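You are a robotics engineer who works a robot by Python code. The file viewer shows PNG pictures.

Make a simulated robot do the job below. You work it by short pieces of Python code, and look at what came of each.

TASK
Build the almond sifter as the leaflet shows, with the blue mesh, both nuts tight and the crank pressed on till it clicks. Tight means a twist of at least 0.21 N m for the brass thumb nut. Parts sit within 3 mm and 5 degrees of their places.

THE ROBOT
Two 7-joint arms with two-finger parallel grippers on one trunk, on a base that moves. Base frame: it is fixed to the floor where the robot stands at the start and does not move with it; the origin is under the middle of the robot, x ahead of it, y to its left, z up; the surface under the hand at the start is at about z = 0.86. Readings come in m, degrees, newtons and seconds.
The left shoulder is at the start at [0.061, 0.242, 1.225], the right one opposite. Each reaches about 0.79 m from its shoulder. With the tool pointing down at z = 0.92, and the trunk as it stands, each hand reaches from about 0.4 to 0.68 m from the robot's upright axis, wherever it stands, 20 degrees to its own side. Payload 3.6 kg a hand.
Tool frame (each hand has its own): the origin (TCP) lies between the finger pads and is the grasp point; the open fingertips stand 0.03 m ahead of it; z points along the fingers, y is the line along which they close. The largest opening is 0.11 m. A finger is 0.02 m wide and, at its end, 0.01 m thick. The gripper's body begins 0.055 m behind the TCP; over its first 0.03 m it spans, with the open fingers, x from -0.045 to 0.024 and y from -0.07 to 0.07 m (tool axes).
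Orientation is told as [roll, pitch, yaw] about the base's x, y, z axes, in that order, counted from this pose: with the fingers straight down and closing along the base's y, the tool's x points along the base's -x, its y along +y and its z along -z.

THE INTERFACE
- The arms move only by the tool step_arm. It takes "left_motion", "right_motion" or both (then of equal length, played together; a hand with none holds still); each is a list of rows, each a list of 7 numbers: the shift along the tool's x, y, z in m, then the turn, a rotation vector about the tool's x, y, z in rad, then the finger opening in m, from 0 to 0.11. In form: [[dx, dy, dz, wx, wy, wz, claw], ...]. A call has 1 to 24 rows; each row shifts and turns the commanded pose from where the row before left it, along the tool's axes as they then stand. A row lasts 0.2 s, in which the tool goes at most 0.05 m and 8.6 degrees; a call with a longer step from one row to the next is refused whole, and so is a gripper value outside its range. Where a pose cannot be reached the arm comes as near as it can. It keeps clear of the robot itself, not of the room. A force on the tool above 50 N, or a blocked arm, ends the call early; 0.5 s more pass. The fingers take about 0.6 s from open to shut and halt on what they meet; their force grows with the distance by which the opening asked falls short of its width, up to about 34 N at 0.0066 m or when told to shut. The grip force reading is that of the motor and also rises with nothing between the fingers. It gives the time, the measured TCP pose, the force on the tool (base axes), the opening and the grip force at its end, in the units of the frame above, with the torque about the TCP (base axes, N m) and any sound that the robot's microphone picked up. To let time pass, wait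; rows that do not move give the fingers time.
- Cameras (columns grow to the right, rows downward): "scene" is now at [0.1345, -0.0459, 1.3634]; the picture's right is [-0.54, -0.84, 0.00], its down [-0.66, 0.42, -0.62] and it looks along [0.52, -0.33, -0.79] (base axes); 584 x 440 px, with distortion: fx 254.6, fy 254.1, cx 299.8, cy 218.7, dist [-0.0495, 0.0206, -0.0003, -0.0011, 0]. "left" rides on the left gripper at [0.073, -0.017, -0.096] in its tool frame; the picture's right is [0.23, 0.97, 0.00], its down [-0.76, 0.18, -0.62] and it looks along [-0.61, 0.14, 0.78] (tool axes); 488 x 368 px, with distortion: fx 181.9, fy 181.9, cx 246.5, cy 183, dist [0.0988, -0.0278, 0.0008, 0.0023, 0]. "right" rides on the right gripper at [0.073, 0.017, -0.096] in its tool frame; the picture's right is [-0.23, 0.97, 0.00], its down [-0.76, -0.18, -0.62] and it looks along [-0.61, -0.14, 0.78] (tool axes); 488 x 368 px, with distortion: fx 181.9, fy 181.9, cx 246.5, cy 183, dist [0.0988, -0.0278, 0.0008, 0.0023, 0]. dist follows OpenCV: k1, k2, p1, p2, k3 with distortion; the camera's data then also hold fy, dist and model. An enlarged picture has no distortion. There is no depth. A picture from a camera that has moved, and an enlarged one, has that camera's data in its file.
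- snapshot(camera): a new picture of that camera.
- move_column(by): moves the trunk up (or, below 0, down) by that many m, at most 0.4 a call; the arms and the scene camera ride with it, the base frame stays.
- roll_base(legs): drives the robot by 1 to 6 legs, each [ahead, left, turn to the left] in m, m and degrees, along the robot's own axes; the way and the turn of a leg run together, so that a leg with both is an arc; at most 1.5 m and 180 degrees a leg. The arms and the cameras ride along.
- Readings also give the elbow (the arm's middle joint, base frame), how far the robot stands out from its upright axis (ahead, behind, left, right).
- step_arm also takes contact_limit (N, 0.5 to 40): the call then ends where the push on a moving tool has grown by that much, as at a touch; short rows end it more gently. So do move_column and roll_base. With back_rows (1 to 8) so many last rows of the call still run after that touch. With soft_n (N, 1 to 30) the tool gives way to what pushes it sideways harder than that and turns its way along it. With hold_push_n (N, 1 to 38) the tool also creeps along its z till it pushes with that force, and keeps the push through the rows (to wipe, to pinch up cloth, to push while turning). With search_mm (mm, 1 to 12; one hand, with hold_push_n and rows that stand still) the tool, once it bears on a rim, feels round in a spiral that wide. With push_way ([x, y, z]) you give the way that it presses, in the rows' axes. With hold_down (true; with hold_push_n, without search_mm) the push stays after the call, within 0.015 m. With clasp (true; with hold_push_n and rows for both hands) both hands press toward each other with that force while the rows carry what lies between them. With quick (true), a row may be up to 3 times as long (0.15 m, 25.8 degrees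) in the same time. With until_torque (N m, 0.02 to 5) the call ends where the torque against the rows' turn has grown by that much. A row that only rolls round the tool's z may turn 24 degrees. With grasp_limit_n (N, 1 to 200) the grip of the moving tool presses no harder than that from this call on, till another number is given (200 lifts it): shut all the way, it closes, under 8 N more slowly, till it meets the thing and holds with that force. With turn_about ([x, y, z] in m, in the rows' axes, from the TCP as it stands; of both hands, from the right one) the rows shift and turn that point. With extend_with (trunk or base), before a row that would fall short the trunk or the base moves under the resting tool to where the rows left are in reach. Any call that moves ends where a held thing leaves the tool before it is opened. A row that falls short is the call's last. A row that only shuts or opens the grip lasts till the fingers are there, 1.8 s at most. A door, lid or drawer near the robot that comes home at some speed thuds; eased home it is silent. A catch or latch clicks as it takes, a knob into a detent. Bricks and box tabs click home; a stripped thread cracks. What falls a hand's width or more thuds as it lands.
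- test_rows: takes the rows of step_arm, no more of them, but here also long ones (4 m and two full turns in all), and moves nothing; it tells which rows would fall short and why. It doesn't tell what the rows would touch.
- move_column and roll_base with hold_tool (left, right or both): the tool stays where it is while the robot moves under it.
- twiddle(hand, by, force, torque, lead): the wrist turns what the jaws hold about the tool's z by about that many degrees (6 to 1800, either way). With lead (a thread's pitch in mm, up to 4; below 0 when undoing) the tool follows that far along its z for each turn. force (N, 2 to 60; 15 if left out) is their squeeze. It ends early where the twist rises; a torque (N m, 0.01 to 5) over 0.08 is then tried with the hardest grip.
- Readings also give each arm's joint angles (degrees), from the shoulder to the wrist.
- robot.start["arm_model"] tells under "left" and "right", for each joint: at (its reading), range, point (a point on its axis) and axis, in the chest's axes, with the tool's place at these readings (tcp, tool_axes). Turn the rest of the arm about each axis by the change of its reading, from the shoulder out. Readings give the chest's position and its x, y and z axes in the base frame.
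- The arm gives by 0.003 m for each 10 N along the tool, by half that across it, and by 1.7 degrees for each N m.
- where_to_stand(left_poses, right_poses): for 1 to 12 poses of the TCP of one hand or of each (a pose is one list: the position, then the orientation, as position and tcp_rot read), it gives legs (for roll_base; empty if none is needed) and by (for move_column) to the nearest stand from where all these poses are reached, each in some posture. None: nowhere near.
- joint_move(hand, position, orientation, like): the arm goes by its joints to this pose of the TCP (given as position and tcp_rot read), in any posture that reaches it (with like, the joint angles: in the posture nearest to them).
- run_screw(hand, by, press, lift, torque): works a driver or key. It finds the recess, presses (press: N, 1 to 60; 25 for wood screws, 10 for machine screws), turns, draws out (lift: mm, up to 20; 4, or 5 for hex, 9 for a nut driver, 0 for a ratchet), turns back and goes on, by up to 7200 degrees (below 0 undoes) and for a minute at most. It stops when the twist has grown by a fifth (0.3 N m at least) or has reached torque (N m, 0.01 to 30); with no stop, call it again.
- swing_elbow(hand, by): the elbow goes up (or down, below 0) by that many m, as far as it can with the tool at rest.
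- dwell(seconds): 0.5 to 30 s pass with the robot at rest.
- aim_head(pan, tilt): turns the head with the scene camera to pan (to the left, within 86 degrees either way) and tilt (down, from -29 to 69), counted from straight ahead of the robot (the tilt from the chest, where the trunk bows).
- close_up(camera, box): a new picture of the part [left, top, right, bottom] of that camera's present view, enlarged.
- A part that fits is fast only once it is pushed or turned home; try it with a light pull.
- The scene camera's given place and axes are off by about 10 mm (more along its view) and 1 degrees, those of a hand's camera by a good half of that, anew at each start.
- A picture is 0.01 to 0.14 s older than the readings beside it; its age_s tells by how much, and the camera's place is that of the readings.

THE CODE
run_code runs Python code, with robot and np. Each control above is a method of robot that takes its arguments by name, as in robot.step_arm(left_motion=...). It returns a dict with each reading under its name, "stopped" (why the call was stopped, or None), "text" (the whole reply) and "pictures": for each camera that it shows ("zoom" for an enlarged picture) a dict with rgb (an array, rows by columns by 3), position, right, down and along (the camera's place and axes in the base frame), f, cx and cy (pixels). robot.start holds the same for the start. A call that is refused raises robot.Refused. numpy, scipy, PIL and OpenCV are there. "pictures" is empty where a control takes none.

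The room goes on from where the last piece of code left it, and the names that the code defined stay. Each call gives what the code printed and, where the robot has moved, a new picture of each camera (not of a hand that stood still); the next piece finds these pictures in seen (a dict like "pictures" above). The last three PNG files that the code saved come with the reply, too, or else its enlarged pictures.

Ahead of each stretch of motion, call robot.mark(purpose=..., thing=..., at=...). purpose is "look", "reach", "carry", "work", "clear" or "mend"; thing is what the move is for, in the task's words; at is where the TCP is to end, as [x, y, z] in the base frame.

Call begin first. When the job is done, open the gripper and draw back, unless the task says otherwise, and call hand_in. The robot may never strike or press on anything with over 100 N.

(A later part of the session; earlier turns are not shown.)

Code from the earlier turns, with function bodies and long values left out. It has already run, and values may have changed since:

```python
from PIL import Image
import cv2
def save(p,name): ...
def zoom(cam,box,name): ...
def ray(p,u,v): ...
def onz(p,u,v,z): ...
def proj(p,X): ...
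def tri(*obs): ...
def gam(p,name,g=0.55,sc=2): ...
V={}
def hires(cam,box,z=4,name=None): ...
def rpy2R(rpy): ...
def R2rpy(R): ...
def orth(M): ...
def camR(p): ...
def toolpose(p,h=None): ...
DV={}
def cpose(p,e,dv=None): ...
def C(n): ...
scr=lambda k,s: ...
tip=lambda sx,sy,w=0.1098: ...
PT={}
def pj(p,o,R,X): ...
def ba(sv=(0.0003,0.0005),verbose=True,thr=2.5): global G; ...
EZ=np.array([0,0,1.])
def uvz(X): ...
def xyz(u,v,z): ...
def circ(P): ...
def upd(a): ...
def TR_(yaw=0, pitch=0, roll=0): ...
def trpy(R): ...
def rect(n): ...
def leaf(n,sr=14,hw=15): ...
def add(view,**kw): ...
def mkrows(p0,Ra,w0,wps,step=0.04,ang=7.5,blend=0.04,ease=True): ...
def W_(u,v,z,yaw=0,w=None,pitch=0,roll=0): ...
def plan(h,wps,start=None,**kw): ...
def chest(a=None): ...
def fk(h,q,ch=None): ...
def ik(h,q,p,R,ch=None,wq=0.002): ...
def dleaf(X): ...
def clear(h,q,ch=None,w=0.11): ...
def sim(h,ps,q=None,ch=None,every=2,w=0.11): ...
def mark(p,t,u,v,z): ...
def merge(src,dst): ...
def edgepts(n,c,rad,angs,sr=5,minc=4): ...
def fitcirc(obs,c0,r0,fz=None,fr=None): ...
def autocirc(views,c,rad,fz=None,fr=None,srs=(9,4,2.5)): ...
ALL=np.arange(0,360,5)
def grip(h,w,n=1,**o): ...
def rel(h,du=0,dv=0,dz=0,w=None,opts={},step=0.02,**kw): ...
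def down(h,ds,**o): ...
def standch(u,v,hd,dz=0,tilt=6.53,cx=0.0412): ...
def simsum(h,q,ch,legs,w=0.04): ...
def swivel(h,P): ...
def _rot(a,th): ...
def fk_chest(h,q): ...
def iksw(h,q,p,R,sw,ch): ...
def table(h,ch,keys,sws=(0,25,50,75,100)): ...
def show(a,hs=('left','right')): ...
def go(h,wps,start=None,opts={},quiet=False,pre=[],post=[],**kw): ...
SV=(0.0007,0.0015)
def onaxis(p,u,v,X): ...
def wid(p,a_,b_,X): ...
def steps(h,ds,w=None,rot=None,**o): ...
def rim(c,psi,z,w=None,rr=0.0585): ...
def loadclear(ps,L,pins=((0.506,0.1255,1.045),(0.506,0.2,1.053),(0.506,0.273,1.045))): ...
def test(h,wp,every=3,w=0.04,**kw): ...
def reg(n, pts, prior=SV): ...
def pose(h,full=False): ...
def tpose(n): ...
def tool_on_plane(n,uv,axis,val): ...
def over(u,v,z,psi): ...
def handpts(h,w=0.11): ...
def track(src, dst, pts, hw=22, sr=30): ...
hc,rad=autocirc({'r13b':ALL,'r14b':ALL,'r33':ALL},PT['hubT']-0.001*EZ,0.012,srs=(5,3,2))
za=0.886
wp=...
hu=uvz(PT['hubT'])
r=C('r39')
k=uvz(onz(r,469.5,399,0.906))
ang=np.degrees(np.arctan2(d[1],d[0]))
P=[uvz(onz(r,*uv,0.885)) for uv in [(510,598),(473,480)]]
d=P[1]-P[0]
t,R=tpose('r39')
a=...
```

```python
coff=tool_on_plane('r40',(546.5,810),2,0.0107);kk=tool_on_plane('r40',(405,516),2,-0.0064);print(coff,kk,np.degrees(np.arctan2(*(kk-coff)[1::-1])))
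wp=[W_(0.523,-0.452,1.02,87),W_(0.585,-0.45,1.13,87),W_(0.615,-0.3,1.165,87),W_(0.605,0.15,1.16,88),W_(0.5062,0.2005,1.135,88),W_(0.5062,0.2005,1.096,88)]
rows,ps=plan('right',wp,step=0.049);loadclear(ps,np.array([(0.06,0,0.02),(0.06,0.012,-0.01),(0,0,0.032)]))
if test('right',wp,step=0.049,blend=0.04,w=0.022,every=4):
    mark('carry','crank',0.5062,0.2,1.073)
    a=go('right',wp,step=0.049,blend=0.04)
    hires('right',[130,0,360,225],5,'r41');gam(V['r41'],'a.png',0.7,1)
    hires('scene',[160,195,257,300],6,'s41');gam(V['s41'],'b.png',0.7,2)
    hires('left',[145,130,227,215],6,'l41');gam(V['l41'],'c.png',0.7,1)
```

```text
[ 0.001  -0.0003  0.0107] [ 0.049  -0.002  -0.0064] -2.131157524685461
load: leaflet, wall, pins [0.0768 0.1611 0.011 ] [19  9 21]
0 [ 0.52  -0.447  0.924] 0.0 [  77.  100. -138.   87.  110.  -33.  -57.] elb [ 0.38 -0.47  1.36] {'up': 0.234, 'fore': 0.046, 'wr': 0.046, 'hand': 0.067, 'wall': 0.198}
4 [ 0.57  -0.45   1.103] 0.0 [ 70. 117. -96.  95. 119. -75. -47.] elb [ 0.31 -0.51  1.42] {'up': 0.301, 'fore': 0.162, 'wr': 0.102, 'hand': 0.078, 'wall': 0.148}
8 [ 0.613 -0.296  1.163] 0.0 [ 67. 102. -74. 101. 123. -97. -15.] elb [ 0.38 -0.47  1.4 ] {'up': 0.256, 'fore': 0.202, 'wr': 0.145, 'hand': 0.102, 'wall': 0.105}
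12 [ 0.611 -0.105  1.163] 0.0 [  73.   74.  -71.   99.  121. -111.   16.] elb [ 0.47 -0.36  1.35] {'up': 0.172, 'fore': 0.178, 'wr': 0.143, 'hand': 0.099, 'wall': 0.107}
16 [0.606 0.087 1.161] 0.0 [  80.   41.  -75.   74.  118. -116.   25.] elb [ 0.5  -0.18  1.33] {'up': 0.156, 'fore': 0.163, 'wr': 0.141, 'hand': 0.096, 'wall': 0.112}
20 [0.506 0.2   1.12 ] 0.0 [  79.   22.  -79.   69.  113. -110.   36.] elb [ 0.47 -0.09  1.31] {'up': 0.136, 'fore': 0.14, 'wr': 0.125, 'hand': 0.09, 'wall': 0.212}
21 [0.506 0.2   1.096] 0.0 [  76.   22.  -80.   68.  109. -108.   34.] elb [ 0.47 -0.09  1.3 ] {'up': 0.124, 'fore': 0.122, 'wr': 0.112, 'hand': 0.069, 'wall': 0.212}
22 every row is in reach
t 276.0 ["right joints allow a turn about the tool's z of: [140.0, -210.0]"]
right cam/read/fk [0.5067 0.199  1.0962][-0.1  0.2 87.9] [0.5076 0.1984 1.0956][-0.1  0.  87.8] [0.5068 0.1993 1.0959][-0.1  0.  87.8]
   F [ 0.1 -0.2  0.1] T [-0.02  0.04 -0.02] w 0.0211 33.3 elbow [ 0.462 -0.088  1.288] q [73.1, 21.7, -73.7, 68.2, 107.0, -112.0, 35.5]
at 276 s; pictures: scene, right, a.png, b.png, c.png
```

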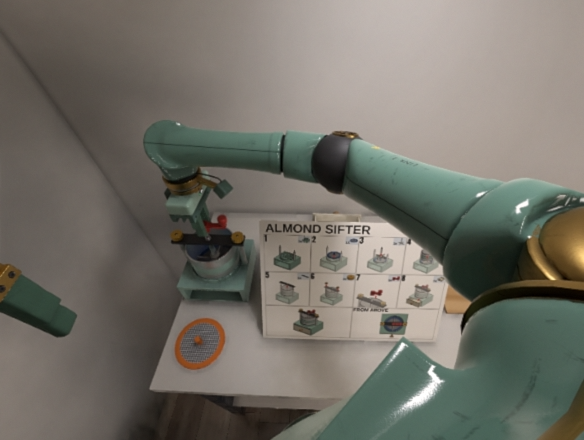

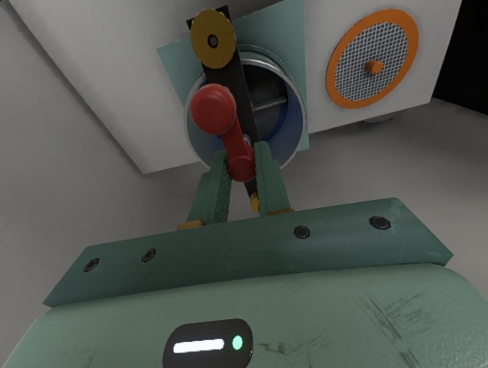

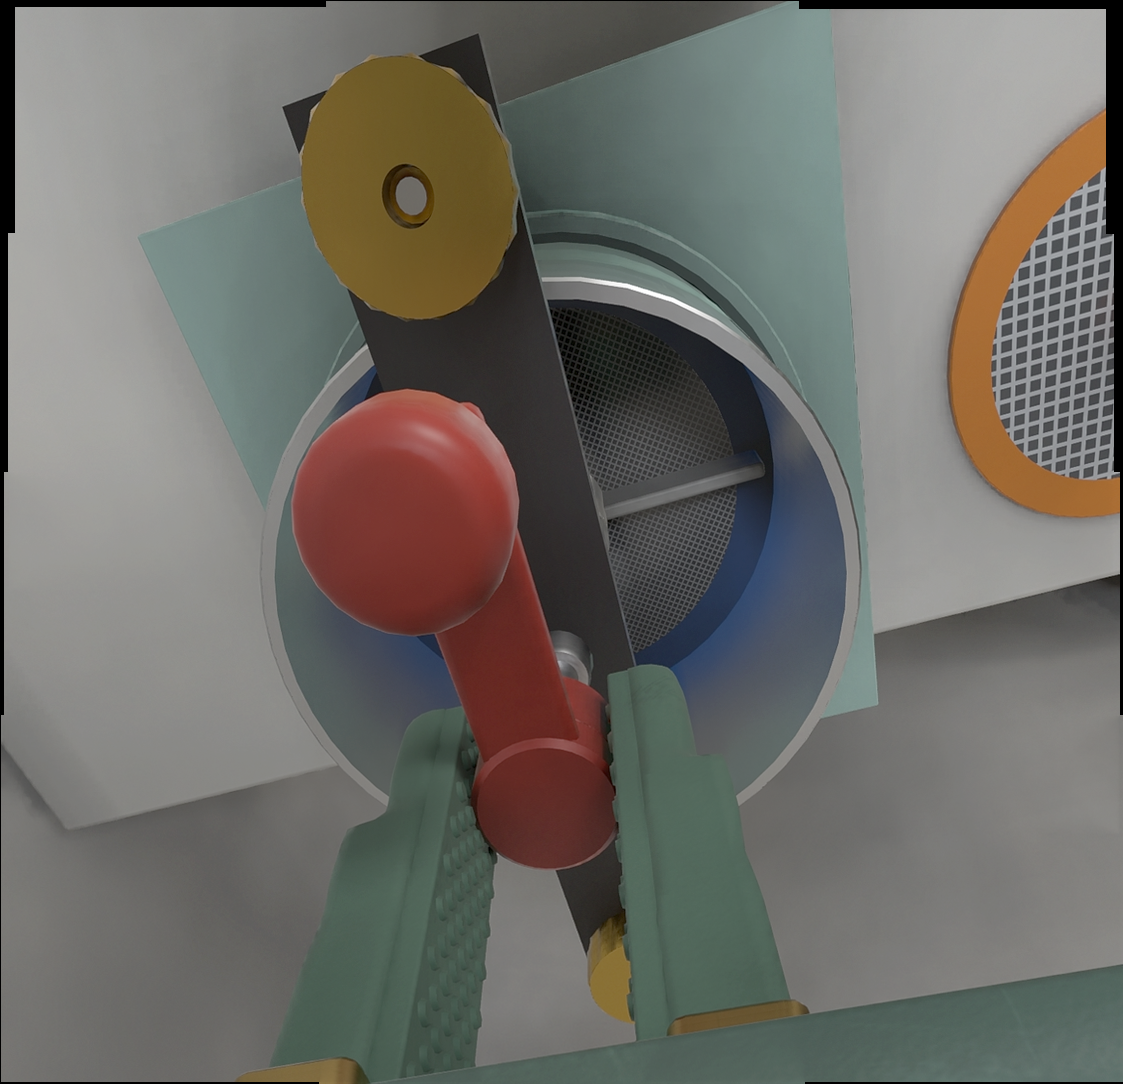

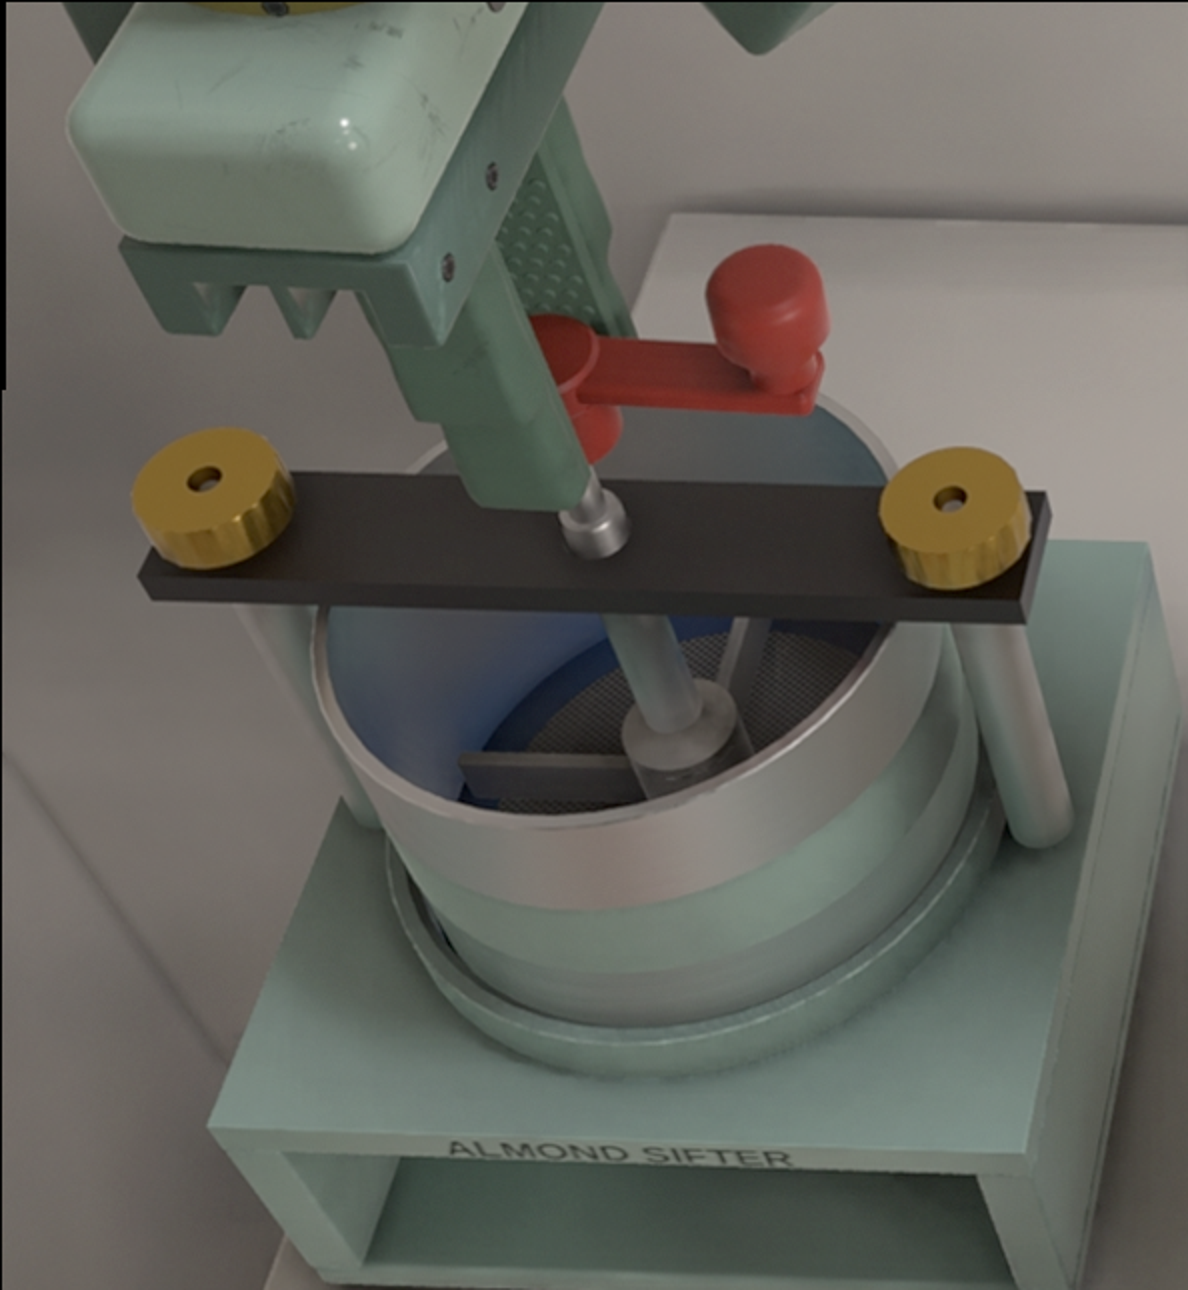

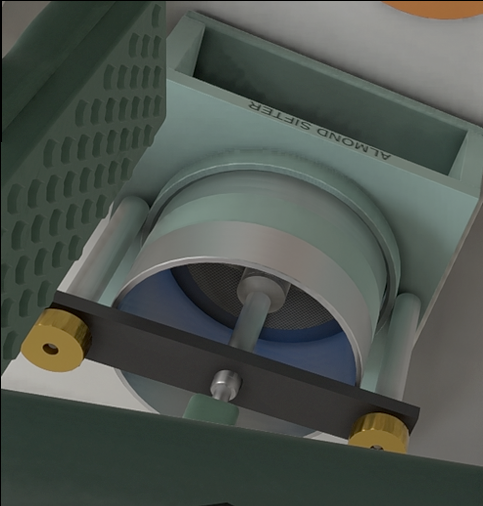

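```python
P41=dict(studR=(411,196),hTBR=(138,238),hTFL=(878,704),bBR=(282,107),bFR=(479,34))
reg('r41',P41);reg('s41',dict(hTFL=(104,562.5),hTBR=(574,271),bFR=(511,301.5)))
reg('s39',dict(hTFL=(104.5,564.5),hTBR=(573.5,273),bFR=(510,304)));reg('l39',dict(hTFL=(478,199),hTFR=(0,0)) if False else dict(hTFL=(478,199)))
print('shaft now',uvz(onz(C('s39'),286,237,1.054)),uvz(onz(C('l39'),216,410,1.054)),uvz(PT['shaft']))
t,R=tpose('r41');coff=tool_on_plane('r41',(546.5,811),2,0.0107);print(uvz(t),trpy(R),uvz(t+R@coff))
c,rad=autocirc({'r41':ALL,'s41':np.arange(200,380,5)},t+R@coff,0.0102,srs=(3,2))
print('error',uvz(PT['shaft']-(t+R@(coff+[0,0,0.0214]))))
```

```text
r41 [ 0.17 -0.25  0.01] [ 0.01  0.06 -0.05] [-0.5 -1.5  0.3 -1.2  0.5  0.6 -0.3  1.1  0.3  0.8]
s41 [ 0.1   0.15 -0.1 ] [-0.02  0.01 -0.  ] [ 0.5 -0.1  0.5  0.3 -1.  -0.1]
s39 [ 0.13  0.09 -0.12] [-0.01  0.01 -0.01] [ 0.4 -0.2  0.3  0.4 -0.7 -0.1]
l39 [-0.23  0.13 -0.15] [0.02 0.04 0.01] [ 0.2 -0.3]
shaft now [0.5058 0.1991 1.054 ] [0.5055 0.1995 1.054 ] [0.5062 0.1995 1.0539]
[0.5069 0.1987 1.0962] [-0.0226  0.1634 87.8056] [0.5071 0.1979 1.0855]
circle [0.5069 0.1975 1.0865] 0.01036 0.15 101
error [-0.0009  0.0016 -0.0102]
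at 276 s; pictures: none, as the robot has not moved
```

```python
SH=xyz(0.5060,0.1994,1.054)
a=steps('right',[(-0.0011,0.0016,-0.004),0.003])
hires('right',[130,0,360,225],5,'r42');reg('r42',track('r41','r42',P41));t,R=tpose('r42');e=uvz(SH-(t+R@(coff+[0,0,0.0214])));print('error',e)
if np.hypot(*e[:2])<0.0016:
    a=steps('right',[(0.8*e[0],0.8*e[1],-0.0015)]+[0.0012]*13,contact_limit=4)
hires('right',[130,0,360,225],5,'r43');reg('r43',track('r41','r43',P41));t,R=tpose('r43');print('error',uvz(SH-(t+R@(coff+[0,0,0.0214]))));gam(V['r43'],'a.png',0.7,1)
hires('scene',[160,195,257,300],6,'s43');gam(V['s43'],'b.png',0.7,1)
```

```text
t 277.0 ["right joints allow a turn about the tool's z of: [140.0, -210.0]"]
right cam/read/fk [0.5065 0.2014 1.0892][-0.1  0.  87.7] [0.5059 0.2009 1.0896][-0.1  0.  87.8] [0.5053 0.202  1.0894][-0.1 -0.  87.9]
   F [ 0.1 -0.3  0.1] T [ 0.03  0.03 -0.03] w 0.0211 34.5 elbow [ 0.458 -0.085  1.283] q [72.5, 21.0, -73.7, 67.3, 105.9, -111.1, 34.8]
r42 [-0.73 -0.06  0.2 ] [-0.01  0.07  0.05] [ 0.  -1.3 -0.3 -0.8  0.9  0.1 -0.1  1.7]
error [ 0.0001 -0.0009 -0.0032]
t 280.3 ["right joints allow a turn about the tool's z of: [140.0, -200.0]"]
right cam/read/fk [0.5057 0.2011 1.0743][-0.   0.  87.9] [0.5058 0.2    1.0743][-0.1  0.  87.8] [0.5058 0.2005 1.0745][-0.1  0.  87.8]
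   F [1.  1.  2.1] T [-0.04  0.03  0.02] w 0.0211 33.8 elbow [ 0.459 -0.089  1.277] q [71.0, 20.8, -73.7, 66.4, 103.9, -109.2, 33.2]
r43 [-0.39 -0.86  0.16] [-0.04  0.03 -0.05] [ 0.  -1.4 -0.4 -1.1  0.2  0.7  0.1  1.7]
error [0.0001 0.0001 0.0117]
at 280 s; pictures: scene, right, a.png, b.png
```

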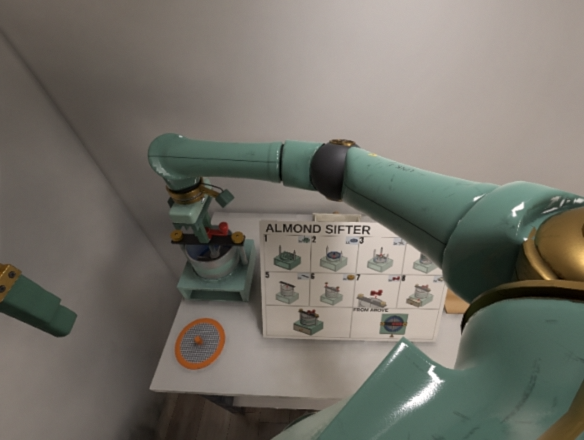

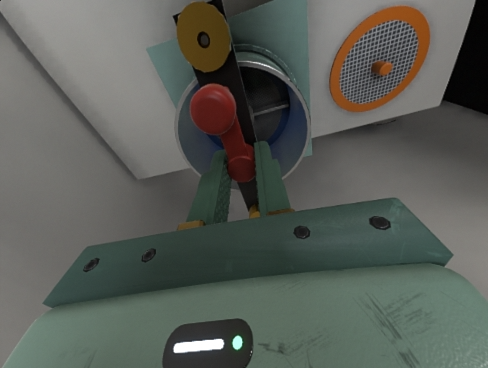

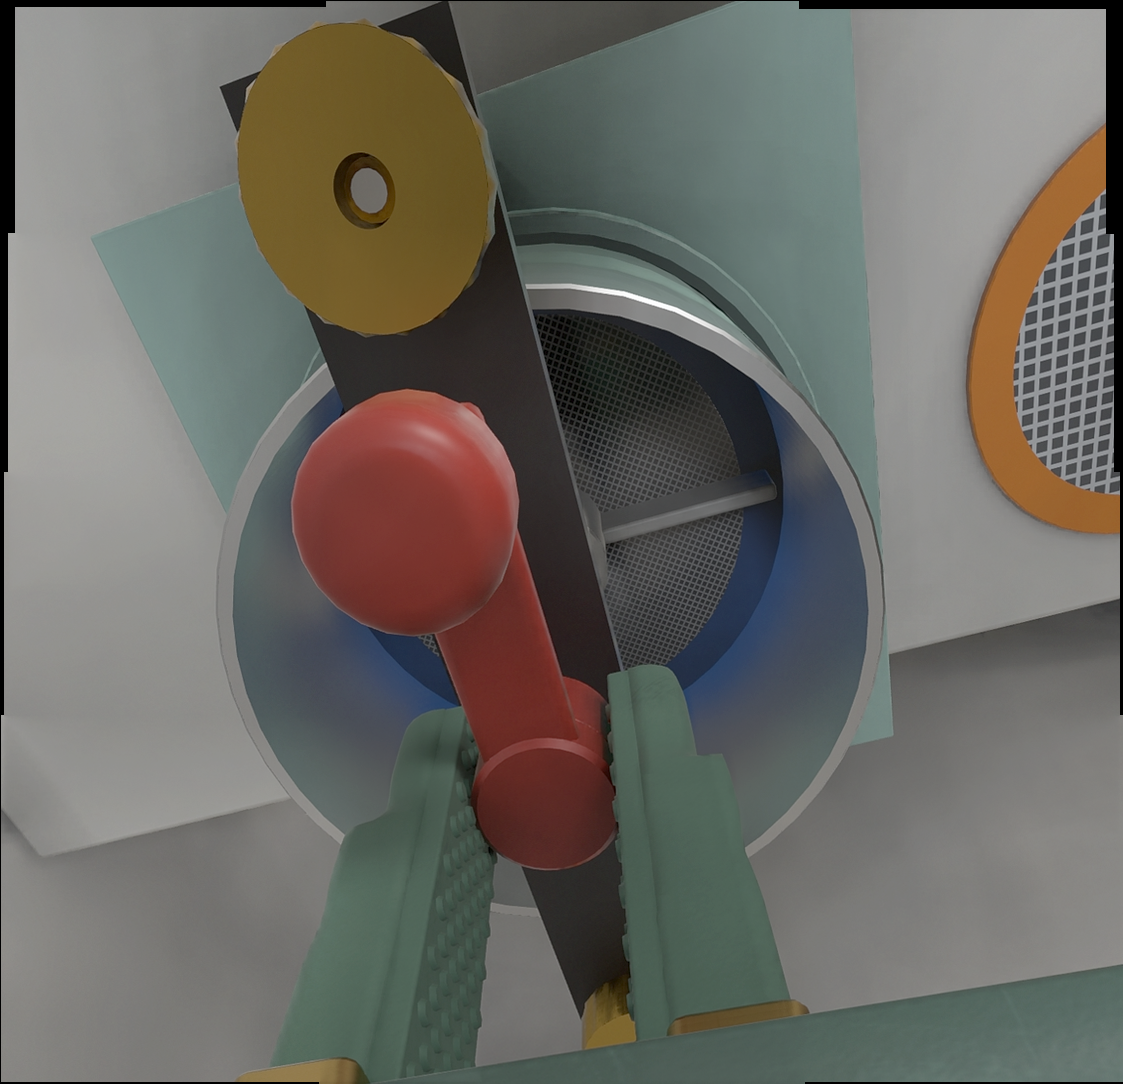

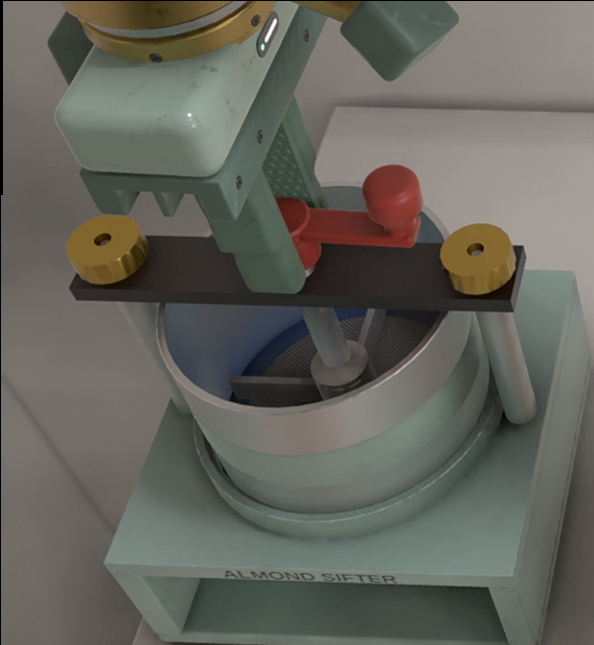

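```python
mark('work','crank',0.506,0.2003,1.072)
a=steps('right',[0.001]*8,contact_limit=18);print(a['text'][-400:])
hires('right',[130,0,360,225],5,'r44');reg('r44',track('r41','r44',P41));t,R=tpose('r44');print('error',uvz(SH-(t+R@(coff+[0,0,0.0214]))));gam(V['r44'],'a.png',0.7,1)
```

```text
t 282.1 ["right joints allow a turn about the tool's z of: [140.0, -200.0]", 'heard: snap']
right cam/read/fk [0.5059 0.2014 1.074 ][-0.3 -0.1 87.7] [0.5056 0.2009 1.0734][-0.4  0.  87.7] [0.5054 0.2007 1.0736][-0.3 -0.1 87.8]
   F [ 2.4 -0.3 18.4] T [-0.09  0.01  0.  ] w 0.0211 33.9 elbow [ 0.457 -0.085  1.276] q [70.9, 20.5, -73.6, 65.8, 103.4, -108.9, 32.8]
: [0.4208, -0.1982, 1.2759]
right joints allow a turn about the tool's z of: [140.0, -200.0]
trunk travel left (down, up): [-0.49, 0.273]
robot x, y, heading: [-0.0126, -0.0585, 28.5]
stands out: [0.603, 0.303, 0.435, 0.399]
chest position: [-0.0035, -0.0566, 1.3757]
chest axes: [[0.88, 0.474, -0.0305], [-0.4742, 0.8804, -0.0003], [0.0267, 0.0147, 0.9995]]
head pan, tilt: [-40.0, 46.1]
heard: snap
r44 [-0.25 -0.61 -0.31] [-0.06  0.12 -0.01] [-0.3 -1.3  0.2 -1.8  0.7  0.2 -0.1  2. ]
error [-0.     -0.0004  0.0125]
at 282 s; pictures: scene, a.png
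```

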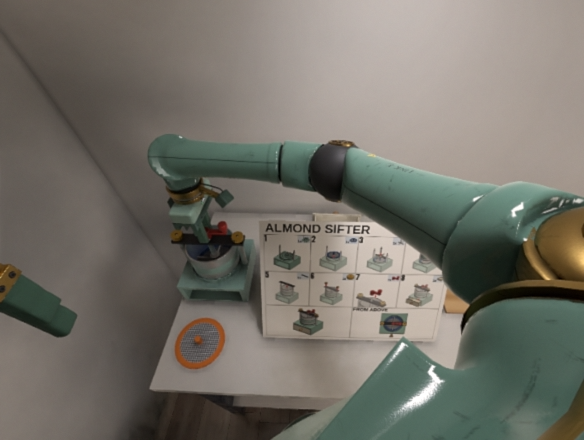

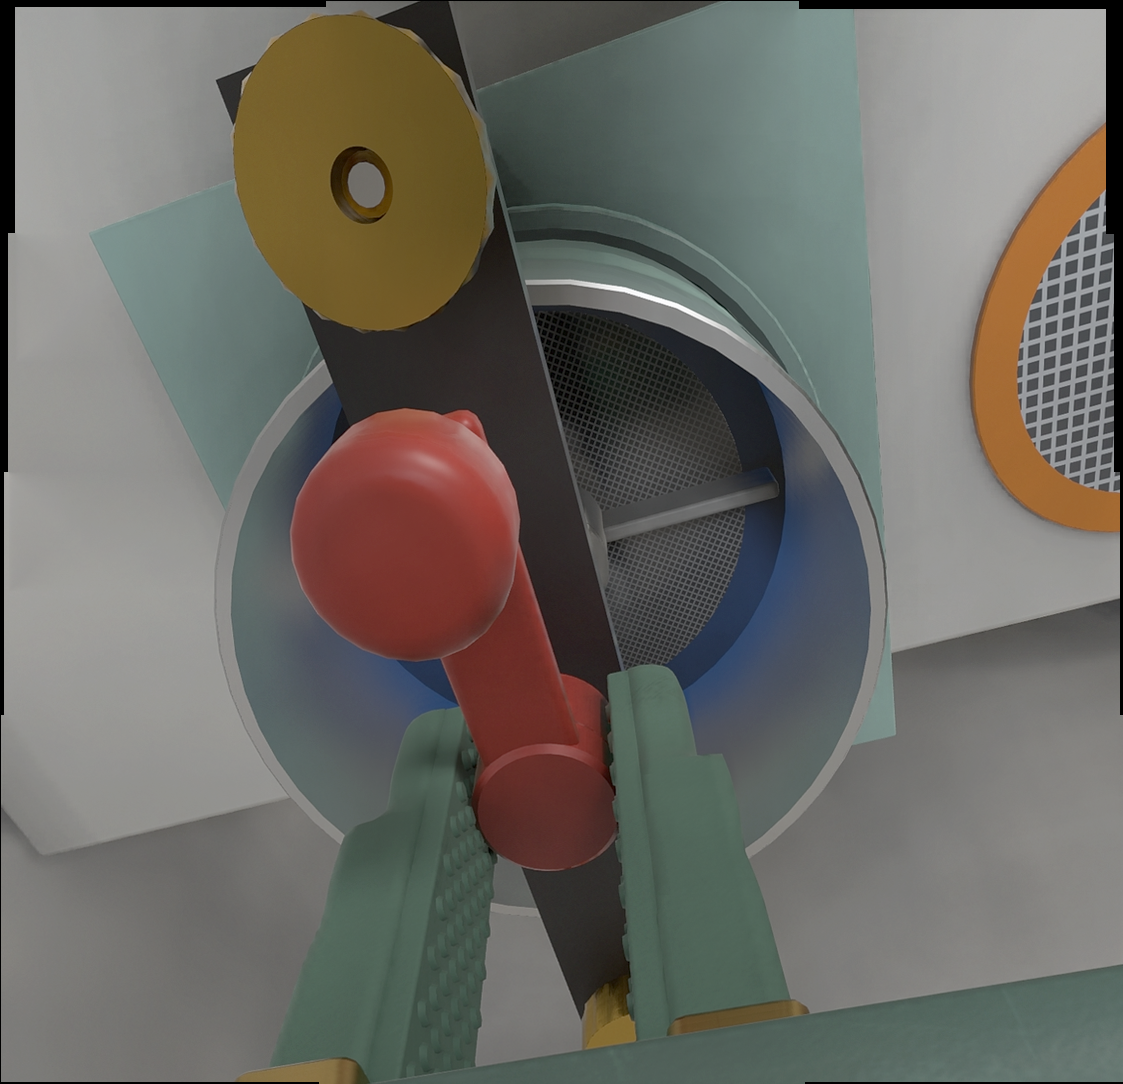

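```python
hires('scene',[160,195,257,300],6,'s44');gam(V['s44'],'a.png',0.7,2)
a=steps('right',[-0.003,-0.003,-0.002,-0.001,-0.001])
hires('right',[130,0,360,225],5,'r45');reg('r45',track('r41','r45',P41));t,R=tpose('r45');print('error',uvz(SH-(t+R@(coff+[0,0,0.0214]))));gam(V['r45'],'c.png',0.7,1)
hires('scene',[160,195,257,300],6,'s45');gam(V['s45'],'b.png',0.7,2)
```

```text
t 283.4 ["right joints allow a turn about the tool's z of: [140.0, -200.0]"]
right cam/read/fk [0.5049 0.1997 1.0744][-0.2 -0.  87.8] [0.5057 0.2003 1.0738][-0.3  0.  87.8] [0.5052 0.1989 1.0737][-0.2 -0.1 87.8]
   F [ 0.5  2.  -2.3] T [ 0.09 -0.04  0.03] w 0.0211 34.3 elbow [ 0.461 -0.088  1.274] q [70.9, 21.0, -73.7, 66.9, 103.7, -109.1, 33.5]
r45 [ 0.81  0.21 -0.35] [ 0.01  0.02 -0.  ] [-0.3 -1.5  0.  -1.1  0.2  0.3  0.1  2. ]
error [0.     0.0001 0.0121]
at 283 s; pictures: scene, a.png, c.png, b.png
```

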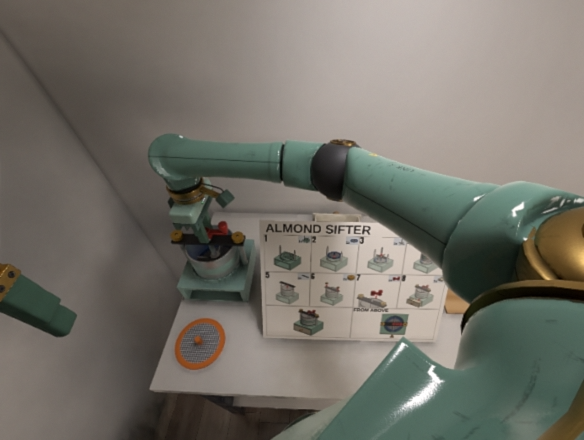

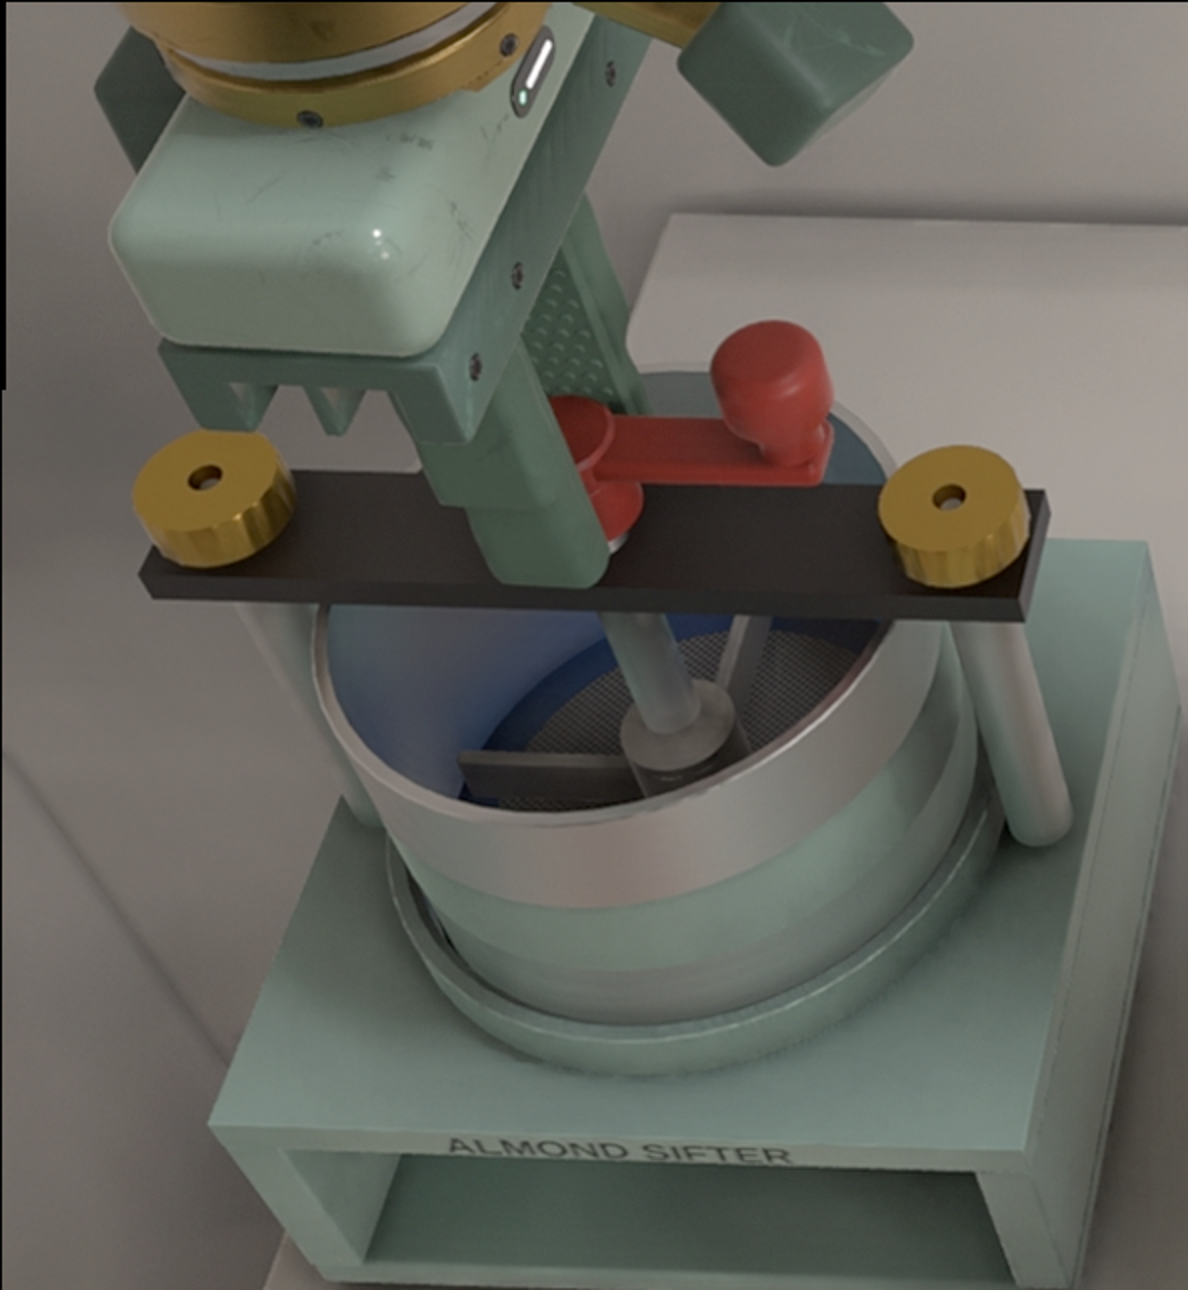

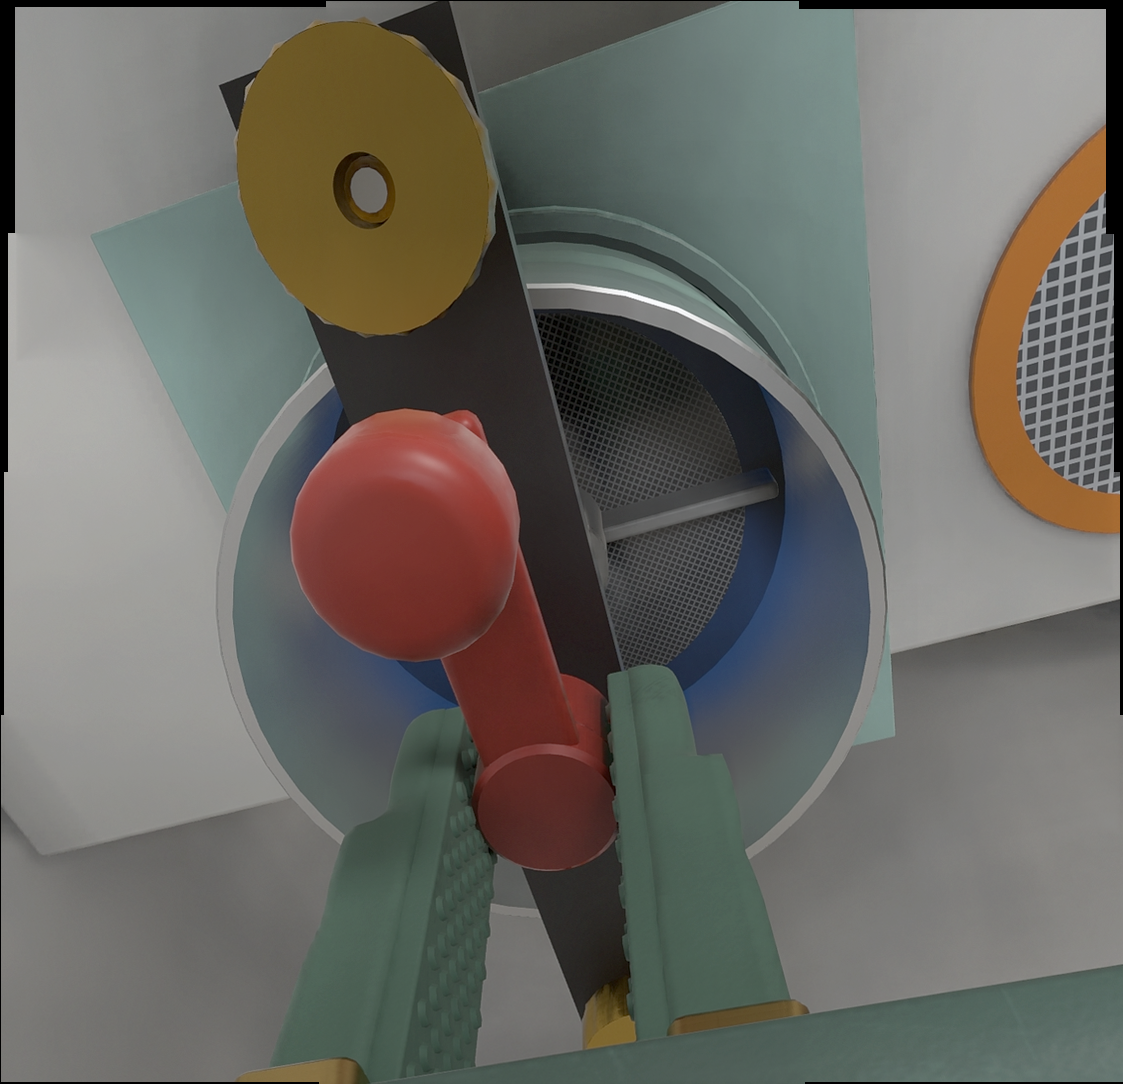

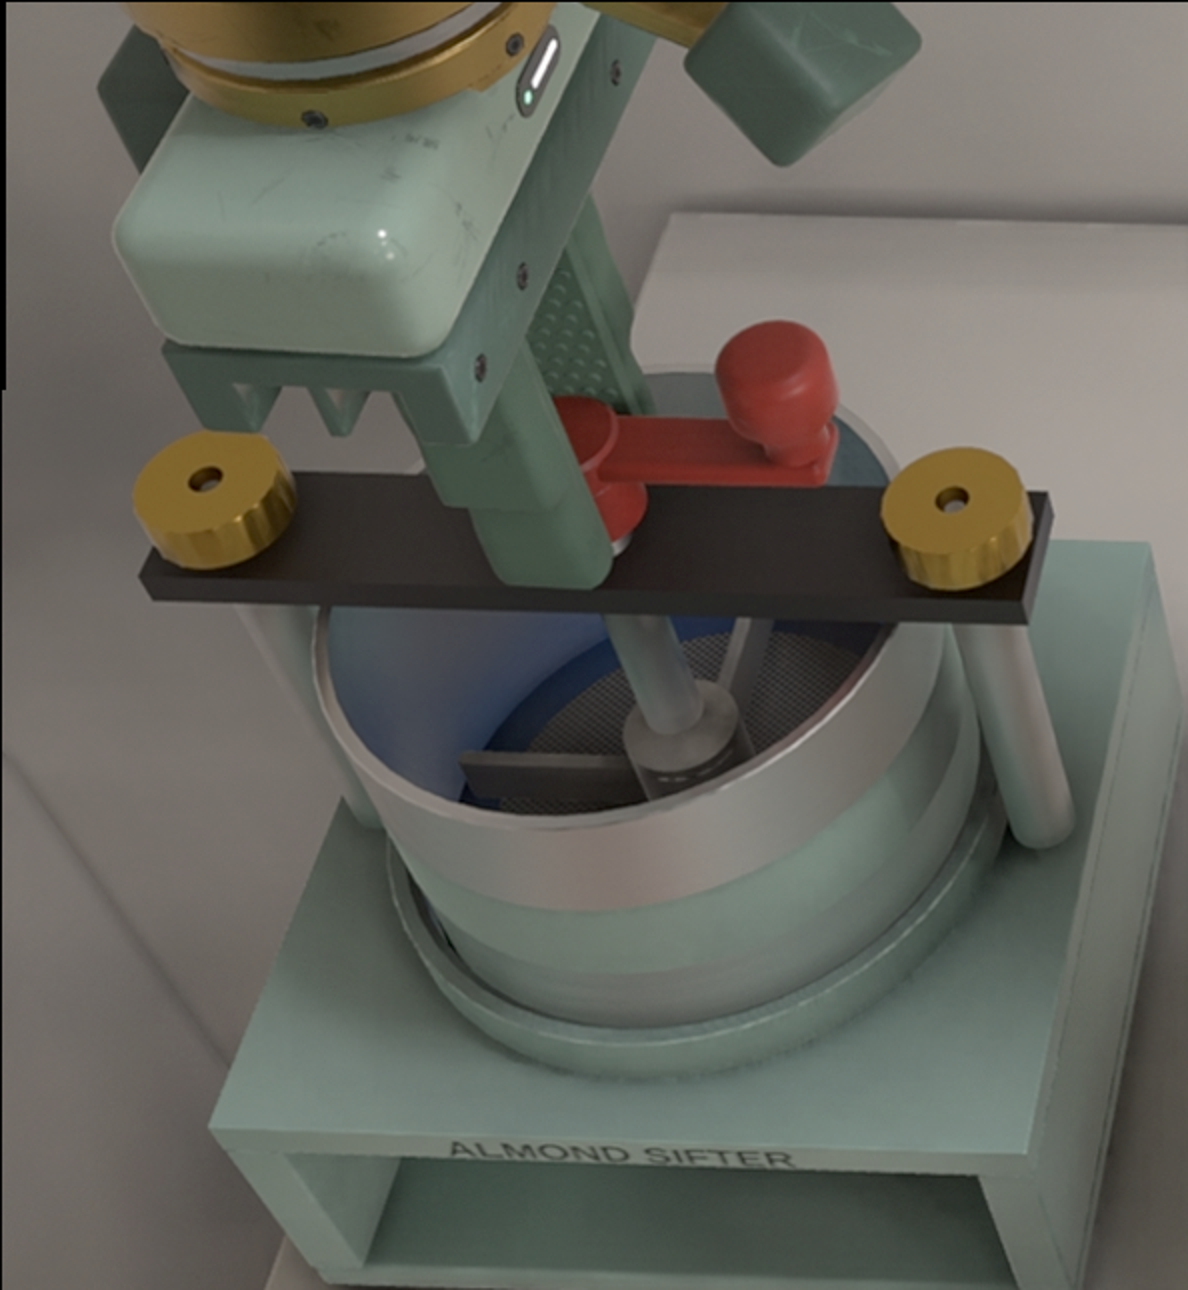

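```python
def crop(n,box,sc,name,g=0.7,marks=()):
    p=V[n];im=(255*(p['rgb']/255.)**g).astype('uint8');l_,t_,r_,b_=box
    im=cv2.resize(im[t_:b_,l_:r_],None,fx=sc,fy=sc,interpolation=cv2.INTER_CUBIC)
    for seg in marks:
        q=(proj(C(n),seg)-[l_,t_]+0.5)*sc-0.5
        cv2.polylines(im,[np.round(q*16).astype(np.int32)],False,(255,0,255),1,cv2.LINE_AA,4)
    Image.fromarray(im).save(name)
def boxe(u0,u1,v0,v1,z0,z1,T=lambda x:x):
    c=[(u0,v0),(u1,v0),(u1,v1),(u0,v1),(u0,v0)]
    return [np.array([T(xyz(u,v,z)) for u,v in c]) for z in (z0,z1)]+[np.array([T(xyz(u,v,z0)),T(xyz(u,v,z1))]) for u,v in c[:4]]
for k,s_ in (('r9b','r9'),('l2b','l2'),('l3b','l3')): DV[k]=DV[s_]
for n in ('dTL','dTR','hoTR','hoBR','hoBL','opeg','hTFL','hTFR'): print(n,uvz(PT[n]))
print('rearL top',uvz(tri((C('r8'),892,492),(C('l2b'),462,558),(C('r37'),389,703))[0]))
M=boxe(0.571,0.714,-0.207,-0.067,0.861,0.909)+boxe(0.714,0.718,-0.2165,-0.0575,0.861,0.9115)
crop('r8',(540,320,920,710),3,'a.png',1,M);crop('r9b',(900,0,1378,480),2,'b.png',1,M);crop('l3b',(0,200,420,700),2,'c.png',0.7,M)
```

```text
dTL [ 0.718  -0.0575  0.9121]
dTR [ 0.716  -0.2165  0.9106]
hoTR [0.4253 0.1266 0.9259]
hoBR [0.4264 0.1277 0.8703]
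hoBL [0.4253 0.2698 0.8773]
opeg [0.3203 0.2147 0.8858]
hTFL [0.4261 0.2844 0.9355]
hTFR [0.4258 0.1155 0.9339]
rearL top [ 0.5721 -0.0639  0.9049]
at 283 s; pictures: a.png, b.png, c.png
```

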